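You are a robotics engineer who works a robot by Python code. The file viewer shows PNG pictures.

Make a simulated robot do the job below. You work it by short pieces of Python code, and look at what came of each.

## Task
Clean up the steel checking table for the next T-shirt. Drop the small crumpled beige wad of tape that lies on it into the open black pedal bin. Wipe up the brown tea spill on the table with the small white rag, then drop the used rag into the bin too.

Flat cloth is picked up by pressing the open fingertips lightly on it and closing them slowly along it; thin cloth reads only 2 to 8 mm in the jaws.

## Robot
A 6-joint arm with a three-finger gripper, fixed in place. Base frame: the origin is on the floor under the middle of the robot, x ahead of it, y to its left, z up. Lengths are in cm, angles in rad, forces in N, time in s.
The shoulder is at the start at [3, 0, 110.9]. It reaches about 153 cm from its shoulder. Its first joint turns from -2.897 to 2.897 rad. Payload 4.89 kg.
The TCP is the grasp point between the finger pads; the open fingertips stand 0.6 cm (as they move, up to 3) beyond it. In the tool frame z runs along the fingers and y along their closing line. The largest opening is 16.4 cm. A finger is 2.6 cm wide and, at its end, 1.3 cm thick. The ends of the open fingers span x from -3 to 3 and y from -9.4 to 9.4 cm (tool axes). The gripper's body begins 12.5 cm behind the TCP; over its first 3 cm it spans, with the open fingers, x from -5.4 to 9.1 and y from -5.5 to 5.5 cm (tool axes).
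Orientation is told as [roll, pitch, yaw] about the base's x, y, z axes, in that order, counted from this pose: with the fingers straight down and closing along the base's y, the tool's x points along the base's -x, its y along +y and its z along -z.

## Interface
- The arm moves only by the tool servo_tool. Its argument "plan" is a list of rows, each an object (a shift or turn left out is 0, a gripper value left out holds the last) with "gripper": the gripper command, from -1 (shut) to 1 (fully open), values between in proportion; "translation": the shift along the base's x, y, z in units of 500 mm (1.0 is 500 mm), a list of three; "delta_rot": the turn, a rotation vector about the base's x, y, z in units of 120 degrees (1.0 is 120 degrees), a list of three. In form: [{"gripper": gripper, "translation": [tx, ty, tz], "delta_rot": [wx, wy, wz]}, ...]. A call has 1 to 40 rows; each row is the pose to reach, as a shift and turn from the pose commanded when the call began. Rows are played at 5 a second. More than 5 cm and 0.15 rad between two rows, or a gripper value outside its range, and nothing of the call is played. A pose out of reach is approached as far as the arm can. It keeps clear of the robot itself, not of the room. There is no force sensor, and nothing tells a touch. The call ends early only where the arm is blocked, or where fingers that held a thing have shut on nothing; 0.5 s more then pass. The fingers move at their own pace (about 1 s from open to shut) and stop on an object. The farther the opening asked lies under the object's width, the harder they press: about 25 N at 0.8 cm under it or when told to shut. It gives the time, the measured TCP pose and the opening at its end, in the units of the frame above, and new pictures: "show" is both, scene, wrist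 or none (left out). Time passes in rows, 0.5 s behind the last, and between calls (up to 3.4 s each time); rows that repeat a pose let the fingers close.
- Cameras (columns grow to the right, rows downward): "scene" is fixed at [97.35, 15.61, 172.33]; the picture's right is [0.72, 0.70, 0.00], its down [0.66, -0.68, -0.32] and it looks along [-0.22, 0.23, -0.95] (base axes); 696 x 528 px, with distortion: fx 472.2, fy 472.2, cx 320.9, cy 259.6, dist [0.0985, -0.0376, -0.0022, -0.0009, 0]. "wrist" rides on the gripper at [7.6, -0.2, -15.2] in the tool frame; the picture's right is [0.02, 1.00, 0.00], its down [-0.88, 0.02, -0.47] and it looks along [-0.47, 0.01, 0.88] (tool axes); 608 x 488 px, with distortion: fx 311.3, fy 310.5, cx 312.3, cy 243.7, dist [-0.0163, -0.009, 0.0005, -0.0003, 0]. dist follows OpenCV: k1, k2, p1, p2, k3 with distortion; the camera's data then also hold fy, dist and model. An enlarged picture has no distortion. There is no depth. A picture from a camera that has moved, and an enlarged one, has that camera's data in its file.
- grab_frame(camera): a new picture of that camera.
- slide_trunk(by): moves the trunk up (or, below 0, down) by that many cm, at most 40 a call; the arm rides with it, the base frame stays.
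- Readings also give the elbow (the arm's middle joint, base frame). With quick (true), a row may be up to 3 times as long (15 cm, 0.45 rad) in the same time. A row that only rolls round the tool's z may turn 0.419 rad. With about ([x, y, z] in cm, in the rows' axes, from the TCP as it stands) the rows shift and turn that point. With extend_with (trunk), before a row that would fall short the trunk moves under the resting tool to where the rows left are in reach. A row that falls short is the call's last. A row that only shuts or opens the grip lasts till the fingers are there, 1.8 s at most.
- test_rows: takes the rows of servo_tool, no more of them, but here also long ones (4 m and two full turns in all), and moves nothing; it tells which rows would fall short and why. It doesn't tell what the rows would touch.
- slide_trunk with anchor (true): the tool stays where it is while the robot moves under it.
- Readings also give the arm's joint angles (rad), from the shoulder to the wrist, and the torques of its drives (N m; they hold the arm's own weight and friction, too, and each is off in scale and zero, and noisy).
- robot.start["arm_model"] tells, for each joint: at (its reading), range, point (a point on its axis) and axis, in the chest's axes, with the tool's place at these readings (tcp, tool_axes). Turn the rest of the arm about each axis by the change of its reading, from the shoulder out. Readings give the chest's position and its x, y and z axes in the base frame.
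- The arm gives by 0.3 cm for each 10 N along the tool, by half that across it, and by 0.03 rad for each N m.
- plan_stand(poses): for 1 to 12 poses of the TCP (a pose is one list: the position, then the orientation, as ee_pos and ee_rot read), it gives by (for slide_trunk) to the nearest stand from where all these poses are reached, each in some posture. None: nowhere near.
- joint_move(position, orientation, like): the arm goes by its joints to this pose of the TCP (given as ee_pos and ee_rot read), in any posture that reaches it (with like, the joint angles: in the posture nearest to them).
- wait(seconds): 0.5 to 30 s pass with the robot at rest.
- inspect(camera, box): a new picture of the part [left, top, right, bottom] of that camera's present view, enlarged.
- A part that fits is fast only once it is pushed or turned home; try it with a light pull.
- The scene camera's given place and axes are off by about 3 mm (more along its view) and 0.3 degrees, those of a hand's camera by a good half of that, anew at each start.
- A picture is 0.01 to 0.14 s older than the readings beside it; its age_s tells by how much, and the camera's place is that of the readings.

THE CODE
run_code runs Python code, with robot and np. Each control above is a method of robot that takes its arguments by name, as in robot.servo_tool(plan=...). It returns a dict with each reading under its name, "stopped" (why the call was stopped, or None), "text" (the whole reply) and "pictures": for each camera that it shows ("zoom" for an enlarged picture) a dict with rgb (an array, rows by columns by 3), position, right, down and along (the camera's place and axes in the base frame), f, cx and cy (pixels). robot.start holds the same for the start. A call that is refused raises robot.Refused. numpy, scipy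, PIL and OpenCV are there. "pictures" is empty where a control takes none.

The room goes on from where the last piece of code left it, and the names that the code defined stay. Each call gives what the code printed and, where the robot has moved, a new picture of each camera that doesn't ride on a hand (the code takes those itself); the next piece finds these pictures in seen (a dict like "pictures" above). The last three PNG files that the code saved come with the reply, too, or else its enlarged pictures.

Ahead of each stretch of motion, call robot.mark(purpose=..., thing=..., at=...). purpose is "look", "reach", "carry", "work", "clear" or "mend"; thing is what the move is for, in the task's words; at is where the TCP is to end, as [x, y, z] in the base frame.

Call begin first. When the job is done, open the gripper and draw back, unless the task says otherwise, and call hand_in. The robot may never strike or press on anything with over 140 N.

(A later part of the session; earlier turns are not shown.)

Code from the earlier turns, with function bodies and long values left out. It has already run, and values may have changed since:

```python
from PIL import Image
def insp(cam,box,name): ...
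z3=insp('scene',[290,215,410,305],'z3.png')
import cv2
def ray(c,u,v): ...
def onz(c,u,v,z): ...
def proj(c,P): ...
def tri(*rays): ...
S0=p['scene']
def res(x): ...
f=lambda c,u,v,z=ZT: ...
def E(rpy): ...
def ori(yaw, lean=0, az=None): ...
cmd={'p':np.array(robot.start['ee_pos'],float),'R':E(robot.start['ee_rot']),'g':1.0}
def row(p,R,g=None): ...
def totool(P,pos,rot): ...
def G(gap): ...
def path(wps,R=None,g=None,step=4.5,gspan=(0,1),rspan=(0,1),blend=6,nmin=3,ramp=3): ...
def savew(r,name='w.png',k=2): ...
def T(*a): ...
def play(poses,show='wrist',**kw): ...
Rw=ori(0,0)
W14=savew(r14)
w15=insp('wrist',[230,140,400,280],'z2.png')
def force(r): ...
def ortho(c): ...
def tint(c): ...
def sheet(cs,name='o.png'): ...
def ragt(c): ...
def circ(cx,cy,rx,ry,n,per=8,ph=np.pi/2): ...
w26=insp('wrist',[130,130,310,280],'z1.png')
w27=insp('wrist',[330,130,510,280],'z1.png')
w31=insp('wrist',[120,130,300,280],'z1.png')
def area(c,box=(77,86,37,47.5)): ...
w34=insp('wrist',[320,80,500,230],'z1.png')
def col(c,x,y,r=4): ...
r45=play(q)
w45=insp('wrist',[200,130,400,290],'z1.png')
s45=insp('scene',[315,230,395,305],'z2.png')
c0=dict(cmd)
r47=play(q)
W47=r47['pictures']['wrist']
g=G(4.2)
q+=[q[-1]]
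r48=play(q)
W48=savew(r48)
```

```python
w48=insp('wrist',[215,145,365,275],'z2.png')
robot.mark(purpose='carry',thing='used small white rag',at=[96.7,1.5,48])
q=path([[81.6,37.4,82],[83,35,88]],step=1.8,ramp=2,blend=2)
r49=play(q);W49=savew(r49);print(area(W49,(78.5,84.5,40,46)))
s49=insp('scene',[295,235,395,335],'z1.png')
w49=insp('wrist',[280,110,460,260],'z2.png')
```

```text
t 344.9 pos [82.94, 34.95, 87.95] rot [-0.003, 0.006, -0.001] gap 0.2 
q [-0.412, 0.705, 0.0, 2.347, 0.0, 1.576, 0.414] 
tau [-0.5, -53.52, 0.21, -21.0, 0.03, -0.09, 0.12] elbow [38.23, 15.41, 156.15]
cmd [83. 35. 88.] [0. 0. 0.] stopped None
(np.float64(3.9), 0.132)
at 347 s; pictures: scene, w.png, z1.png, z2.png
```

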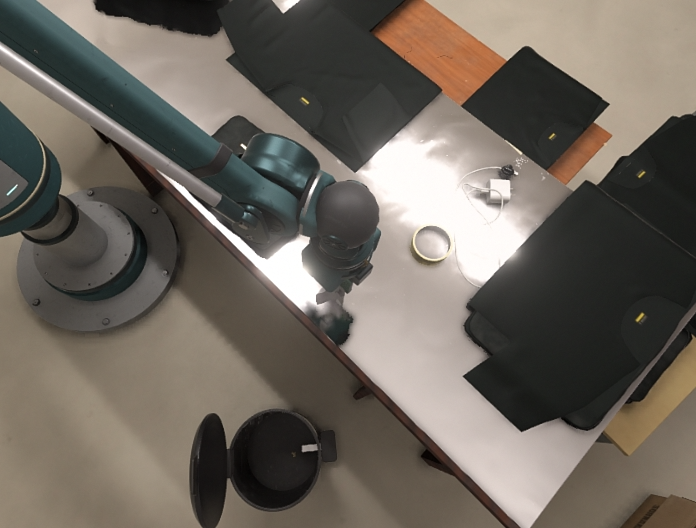

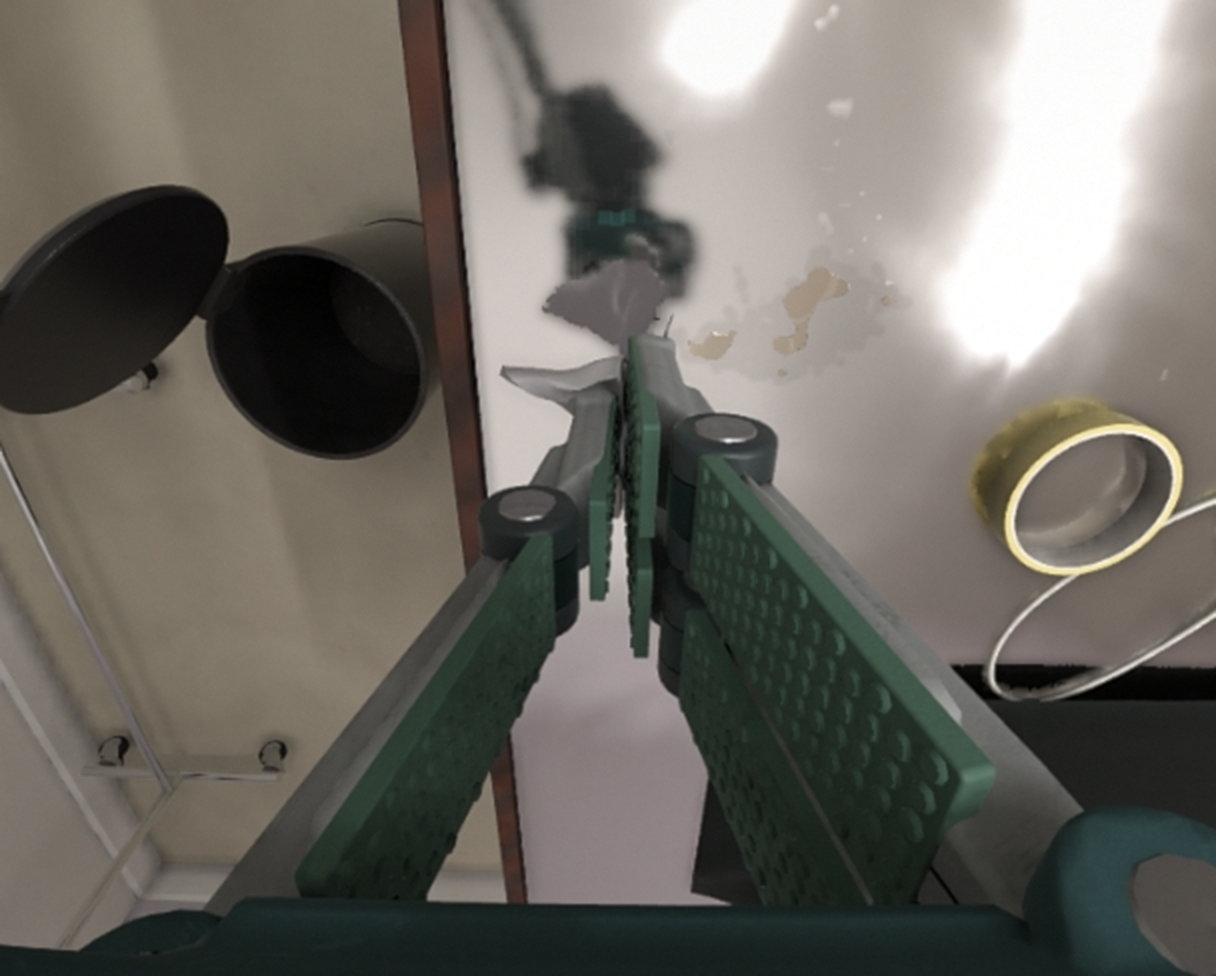

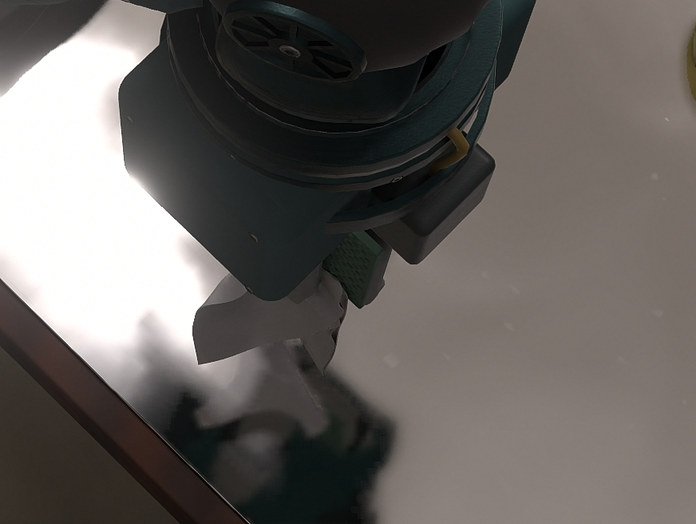

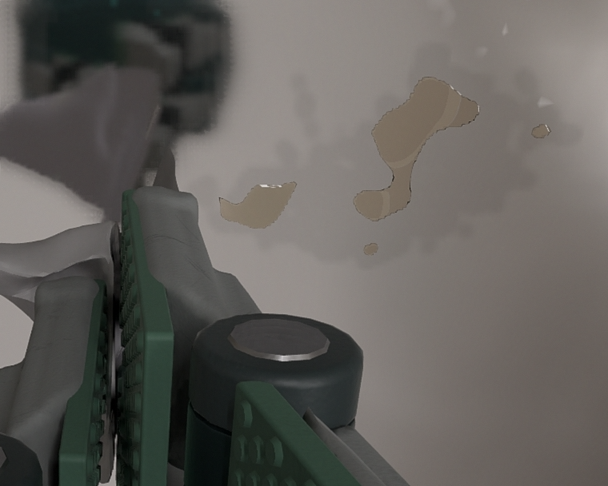

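```python
cs=[w49]
for dt in(3,15):
    rr=robot.wait(seconds=dt);print(rr['finger_gap'],rr['time'])
    c=robot.inspect(camera='wrist',box=[280,110,460,260])['pictures']['zoom'];cs.append(c)
print([area(c,(78.5,84.5,37.5,47.5)) for c in cs])
sheet([W48]+cs)
w50=insp('wrist',[335,115,460,205],'z1.png')
```

```text
0.2 350.9
0.2 365.9
[(np.float64(6.15), 0.159), (np.float64(6.15), 0.158), (np.float64(6.1), 0.156)]
at 366 s; pictures: scene, o.png, z1.png
```

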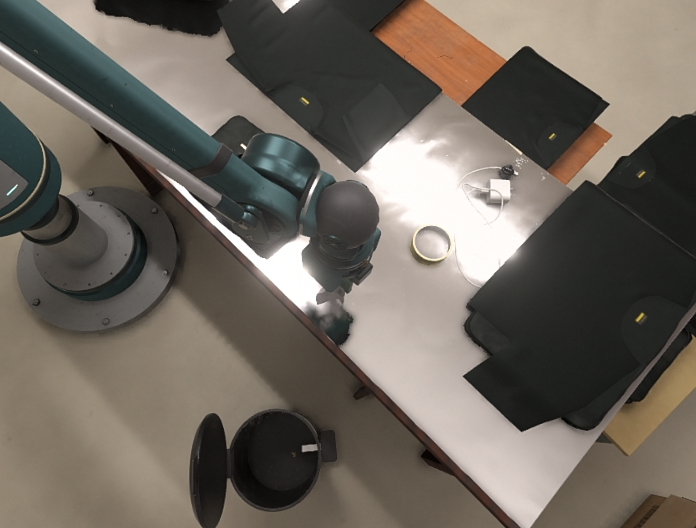

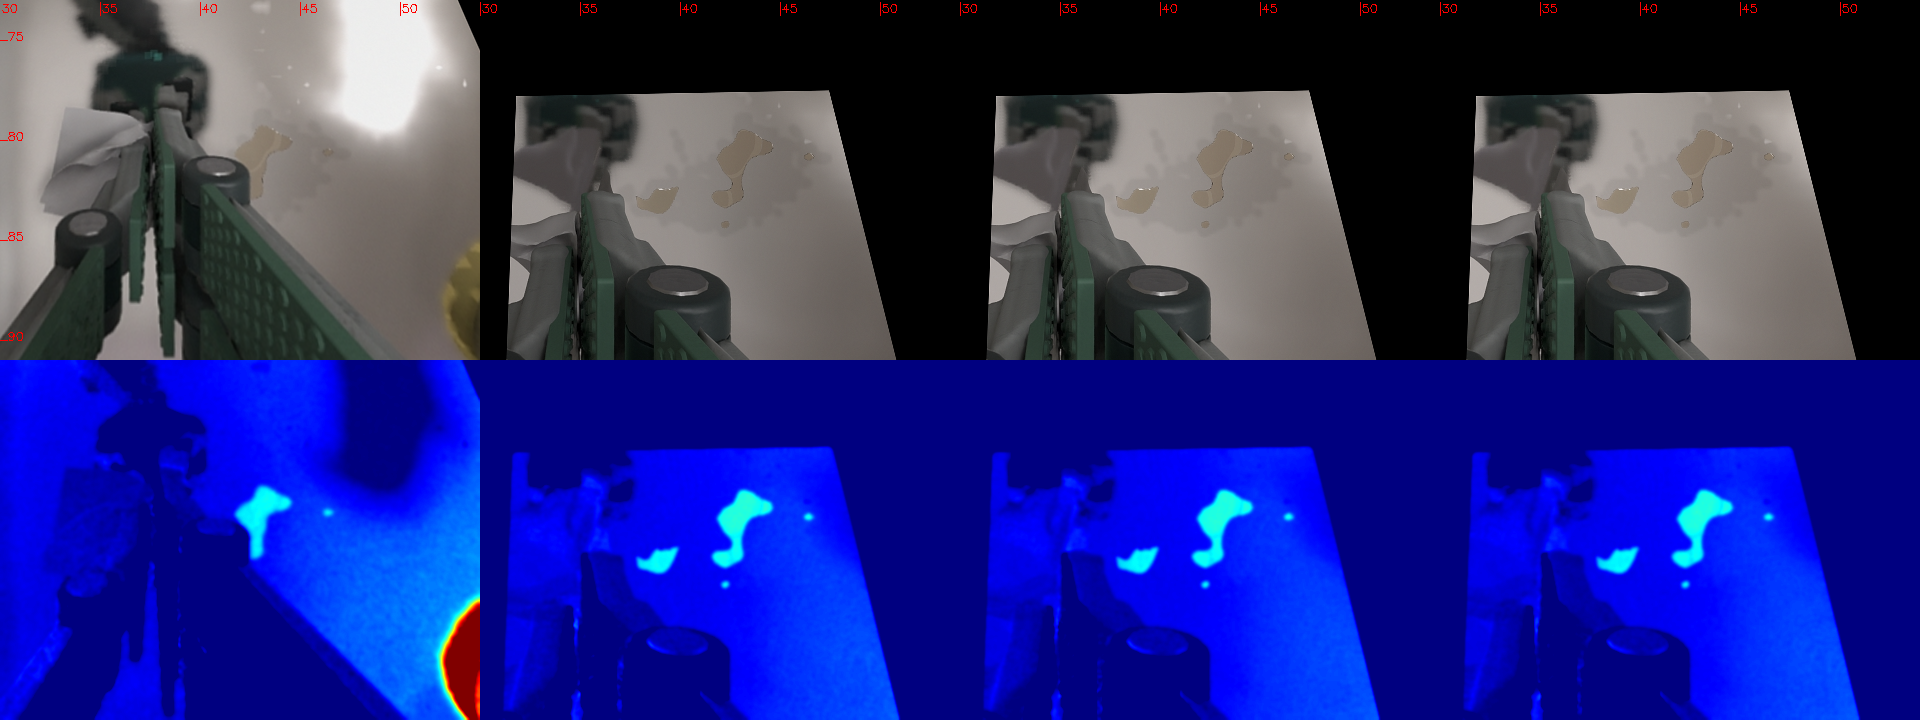

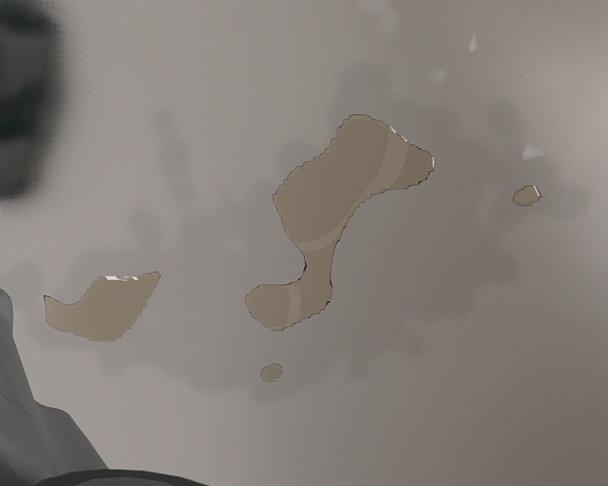

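```python
def prof(c,a,b,n):
    P=np.linspace(list(a)+[75.3],list(b)+[75.3],n);uv=proj(c,P).astype(np.float32)
    im=cv2.GaussianBlur(c['rgb'].astype(np.float32),(0,0),1.0)
    v=cv2.remap(im,uv[None,:,0],uv[None,:,1],cv2.INTER_LINEAR)[0]+.5
    t=np.log(v[:,0]/v[:,2]);return np.round((t-t[:3].mean())*1000).astype(int)
print('first touch',prof(w15,(78.6,40.3),(82,40.3),35))
print('initial wrist',prof(W14,(78.2,40.6),(82,40.6),39))
print('initial scene',prof(z3,(77.9,40.6),(81.3,40.6),35))
print('bead27',prof(w27,(79.5,43.75),(81.1,43.75),33))
print('bead31',prof(w31,(80.1,43),(81.7,43),33))
print('25',prof(w26,(79.3,43.6),(82.5,43.6),33))
print('34',prof(w34,(79.8,43),(83.2,43),35))
print('now',prof(w50,(79,42.8),(83.6,42.8),47))
print('now2',prof(w50,(81.8,39),(84,39),23))
```

```text
first touch [  1  -1   0   4  13 139 160 172 191 211 224 234 252 266 263 274 272 274
 280 283 295 289 291 294 302 308 302 306 306 311 311 311 310 308 313]
initial wrist [  2   0  -2  -1   1   5  16  51 118 197 253 284 298 307 314 322 326 330
 334 336 338 340 338 338 340 342 346 351 356 358 361 362 362 362 362 359
 354 353 355]
initial scene [ -2   1   1   1   1  44 182 247 283 298 299 315 317 325 328 336 334 334
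 329 325 332 340 349 355 350 362 358 365 370 366 367 375 371 363 355]
bead27 [  3   3  -6  -5  -1  12  89 115 114 167 175 174 174 170 183 187 186 188
 194 178 178 175 173 176 177 170 141  58  -3  -1  -5  -1  -1]
bead31 [  0  -2   2   3   0   9  72 153 186 194 194 196 197 199 200 201 205 202
 199 198 195 193 185 125  25  -2  -2  -3  -6  -1   1  -1  -3]
25 [  3  -2  -1  -3   1   1  54 154 158 154 156 158 157 159 157 157 155 157
 155 156 156 154 145 149 153 146  20   2   2   3   0   2  -2]
34 [ -1   2   0   4   5   9 142 163 158 164 151 165 172 166 163 161 164 171
 167 157 170 164 165 162 163 160 172 170 170 165  92 -16  -6  -8  -8]
now [ -1   2  -1  -3  -5  -2  -9  39  76 133 152 160 161 164 164 167 166 158
 170 163 162 164 157 161 161 160 157 137 123 154 147 150 145 149 146 154
 142 153 153 149 146  98  -7  -5  -9  -6 -10]
now2 [ -1   0   2   6  -1   0 -16  89 168 155 153 152 157 153 159 163 163 162
 154  10   3  -3   1]
at 366 s; pictures: none, as the robot has not moved
```

```python
robot.mark(purpose='carry',thing='used small white rag',at=[96.5,1.8,48])
q=path([[96.5,1.8,88],[96.5,1.8,48]],ori(-5,0),step=4.0,blend=17,ramp=4,rspan=(0,.6));print(len(q))
r51=play(q);W51=savew(r51)
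```

```text
22
t 370.8 pos [96.65, 1.92, 47.92] rot [-0.003, -0.004, -0.091] gap 0.2 
q [-0.021, 1.319, 0.0, 2.644, -0.002, 1.569, 0.112] 
tau [-0.21, -62.62, 0.29, -15.22, 0.14, 0.05, 0.13] elbow [60.34, 1.3, 125.7]
cmd [96.5  1.8 48. ] [ 0.     0.    -0.087] stopped None
at 371 s; pictures: scene, w.png
```

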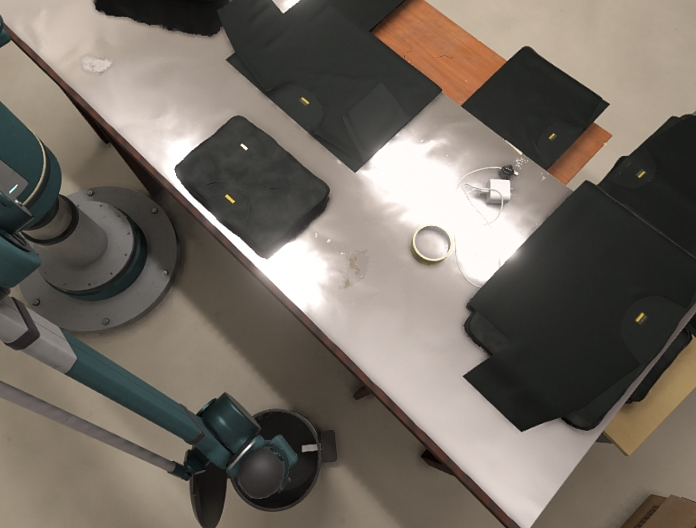

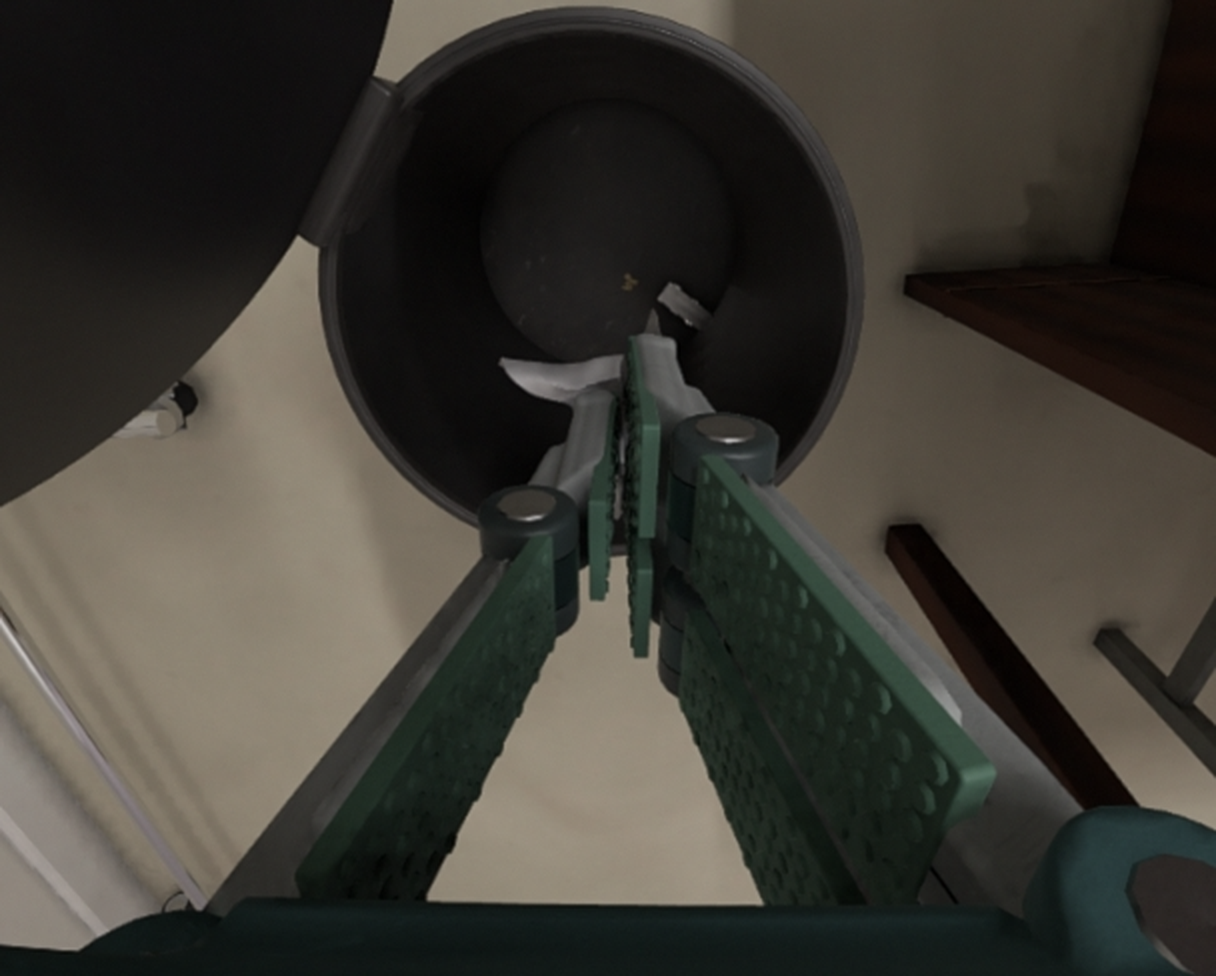

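```python
s52=insp('scene',[290,215,410,305],'z1.png')
s53=insp('scene',[325,243,385,295],'z2.png')
print(area(s53,(77,86,36,48)),area(z3,(74,89,33,48)))
```

```text
(np.float64(6.26), 0.164) (np.float64(29.12), 0.333)
at 371 s; pictures: z1.png, z2.png
```

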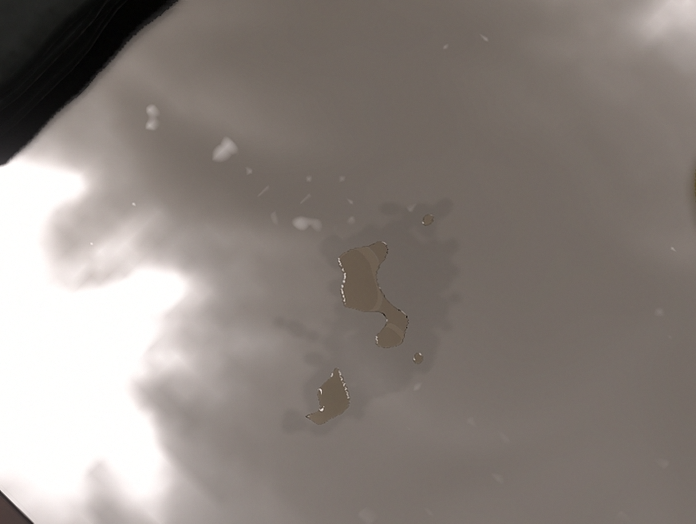

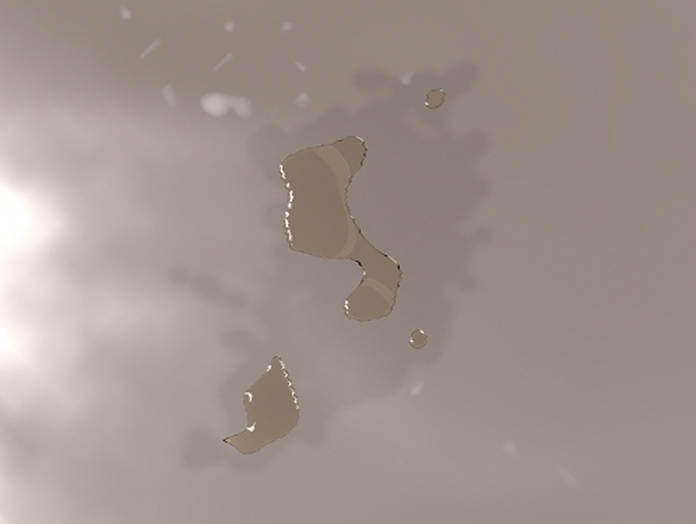

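```python
robot.mark(purpose='clear',thing='used small white rag',at=[96.5,1.8,48])
r54=play([(cmd['p'],cmd['R'],1.0)]);W54=savew(r54)
w54=insp('wrist',[225,35,385,200],'z1.png')
```

```text
t 372.8 pos [96.64, 1.86, 47.92] rot [-0.003, -0.002, -0.091] gap 16.41 
q [-0.021, 1.319, 0.0, 2.642, -0.002, 1.569, 0.112] 
tau [0.22, -63.71, 0.36, -15.16, 0.16, 0.0, 0.08] elbow [60.34, 1.3, 125.7]
cmd [96.5  1.8 48. ] [ 0.     0.    -0.087] stopped None
at 373 s; pictures: scene, w.png, z1.png
```

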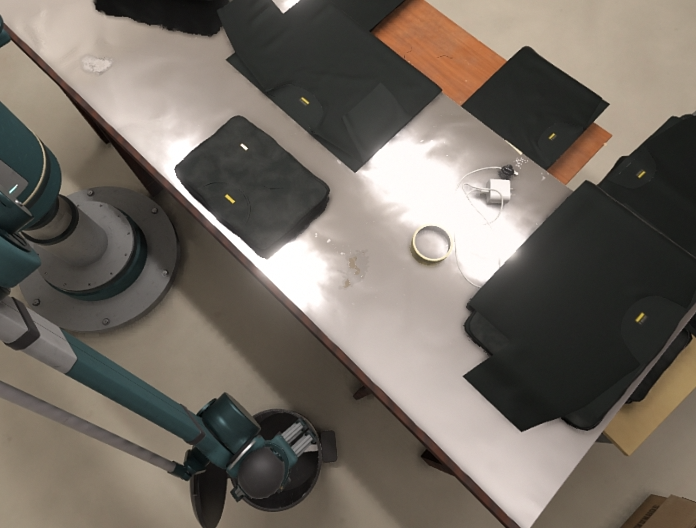

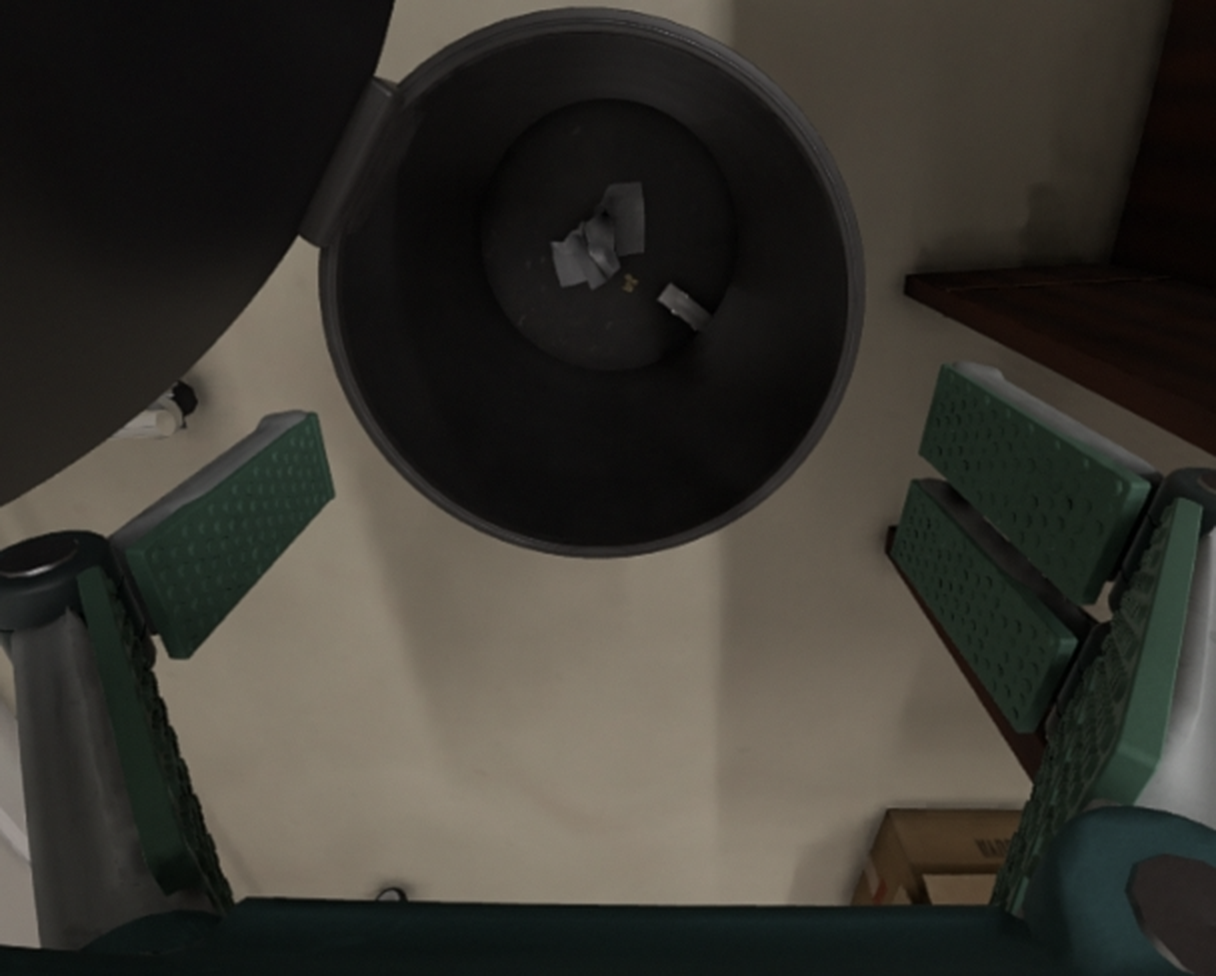

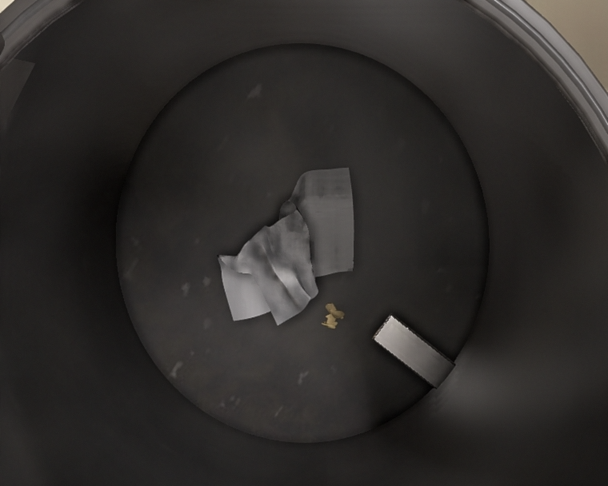

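```python
robot.mark(purpose='clear',thing='open black pedal bin',at=[96.5,1.8,80])
r55=play(path([[96.5,1.8,80]],step=4.5),show='both')
Sf=r55['pictures']['scene']
Image.fromarray(np.hstack([S0['rgb'],Sf['rgb']])).save('o.png')
savew(r55,k=1)
z=insp('scene',[400,120,560,240],'z1.png')
```

```text
t 375.5 pos [96.7, 1.99, 79.93] rot [-0.003, -0.002, -0.091] gap 16.41 
q [-0.021, 0.874, 0.0, 2.374, -0.002, 1.569, 0.112] 
tau [0.32, -59.45, 0.33, -20.76, 0.09, -0.05, 0.12] elbow [48.43, 0.82, 149.01]
cmd [96.5  1.8 80. ] [ 0.     0.    -0.087] stopped None
at 375 s; pictures: scene, o.png, w.png, z1.png
```

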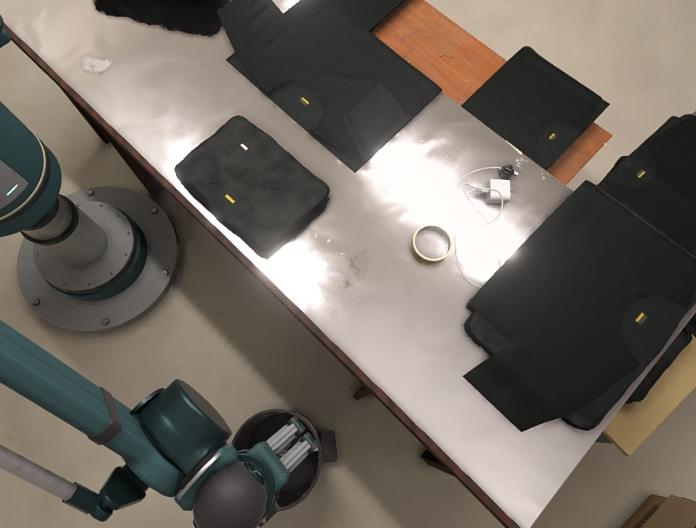

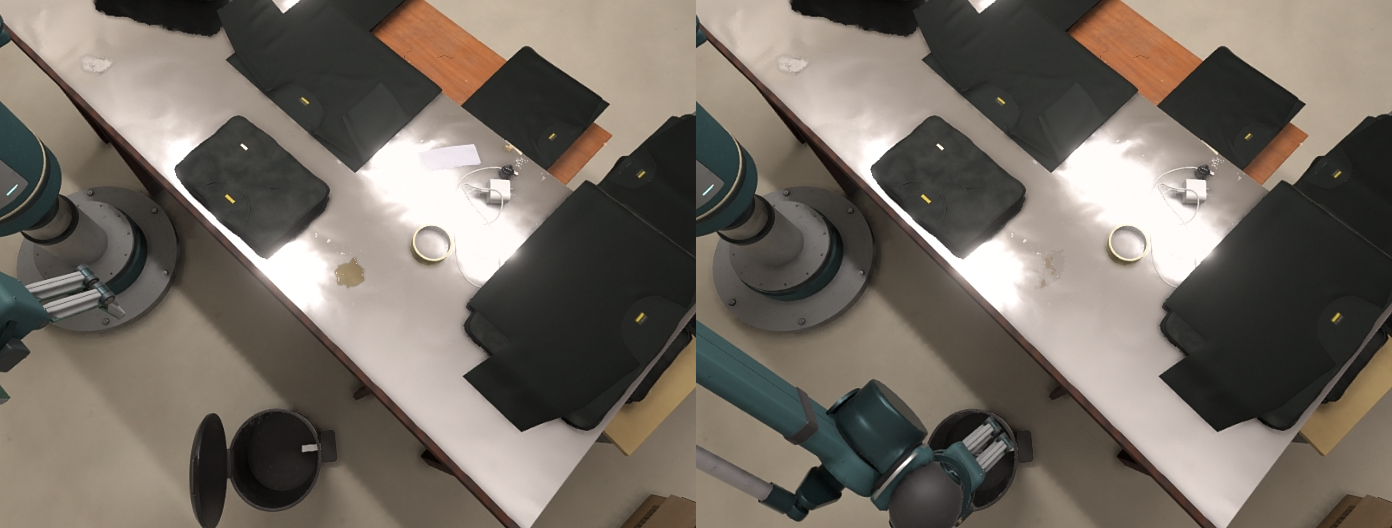

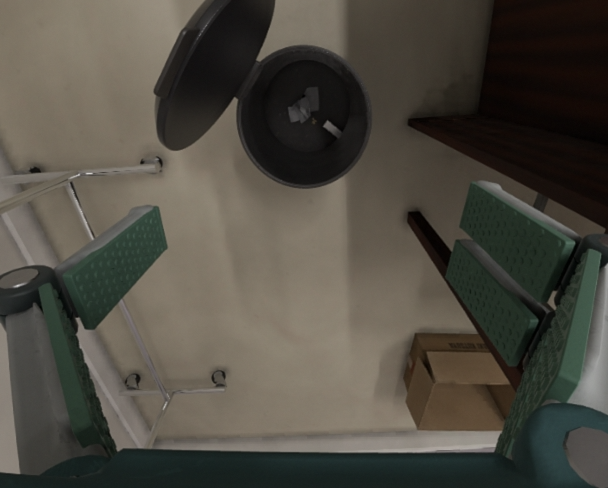

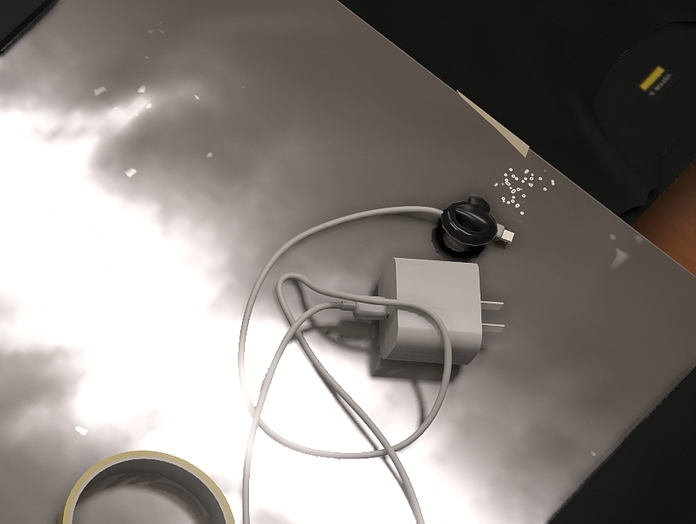

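Request:
hand_in()

```text
Handed in.
```

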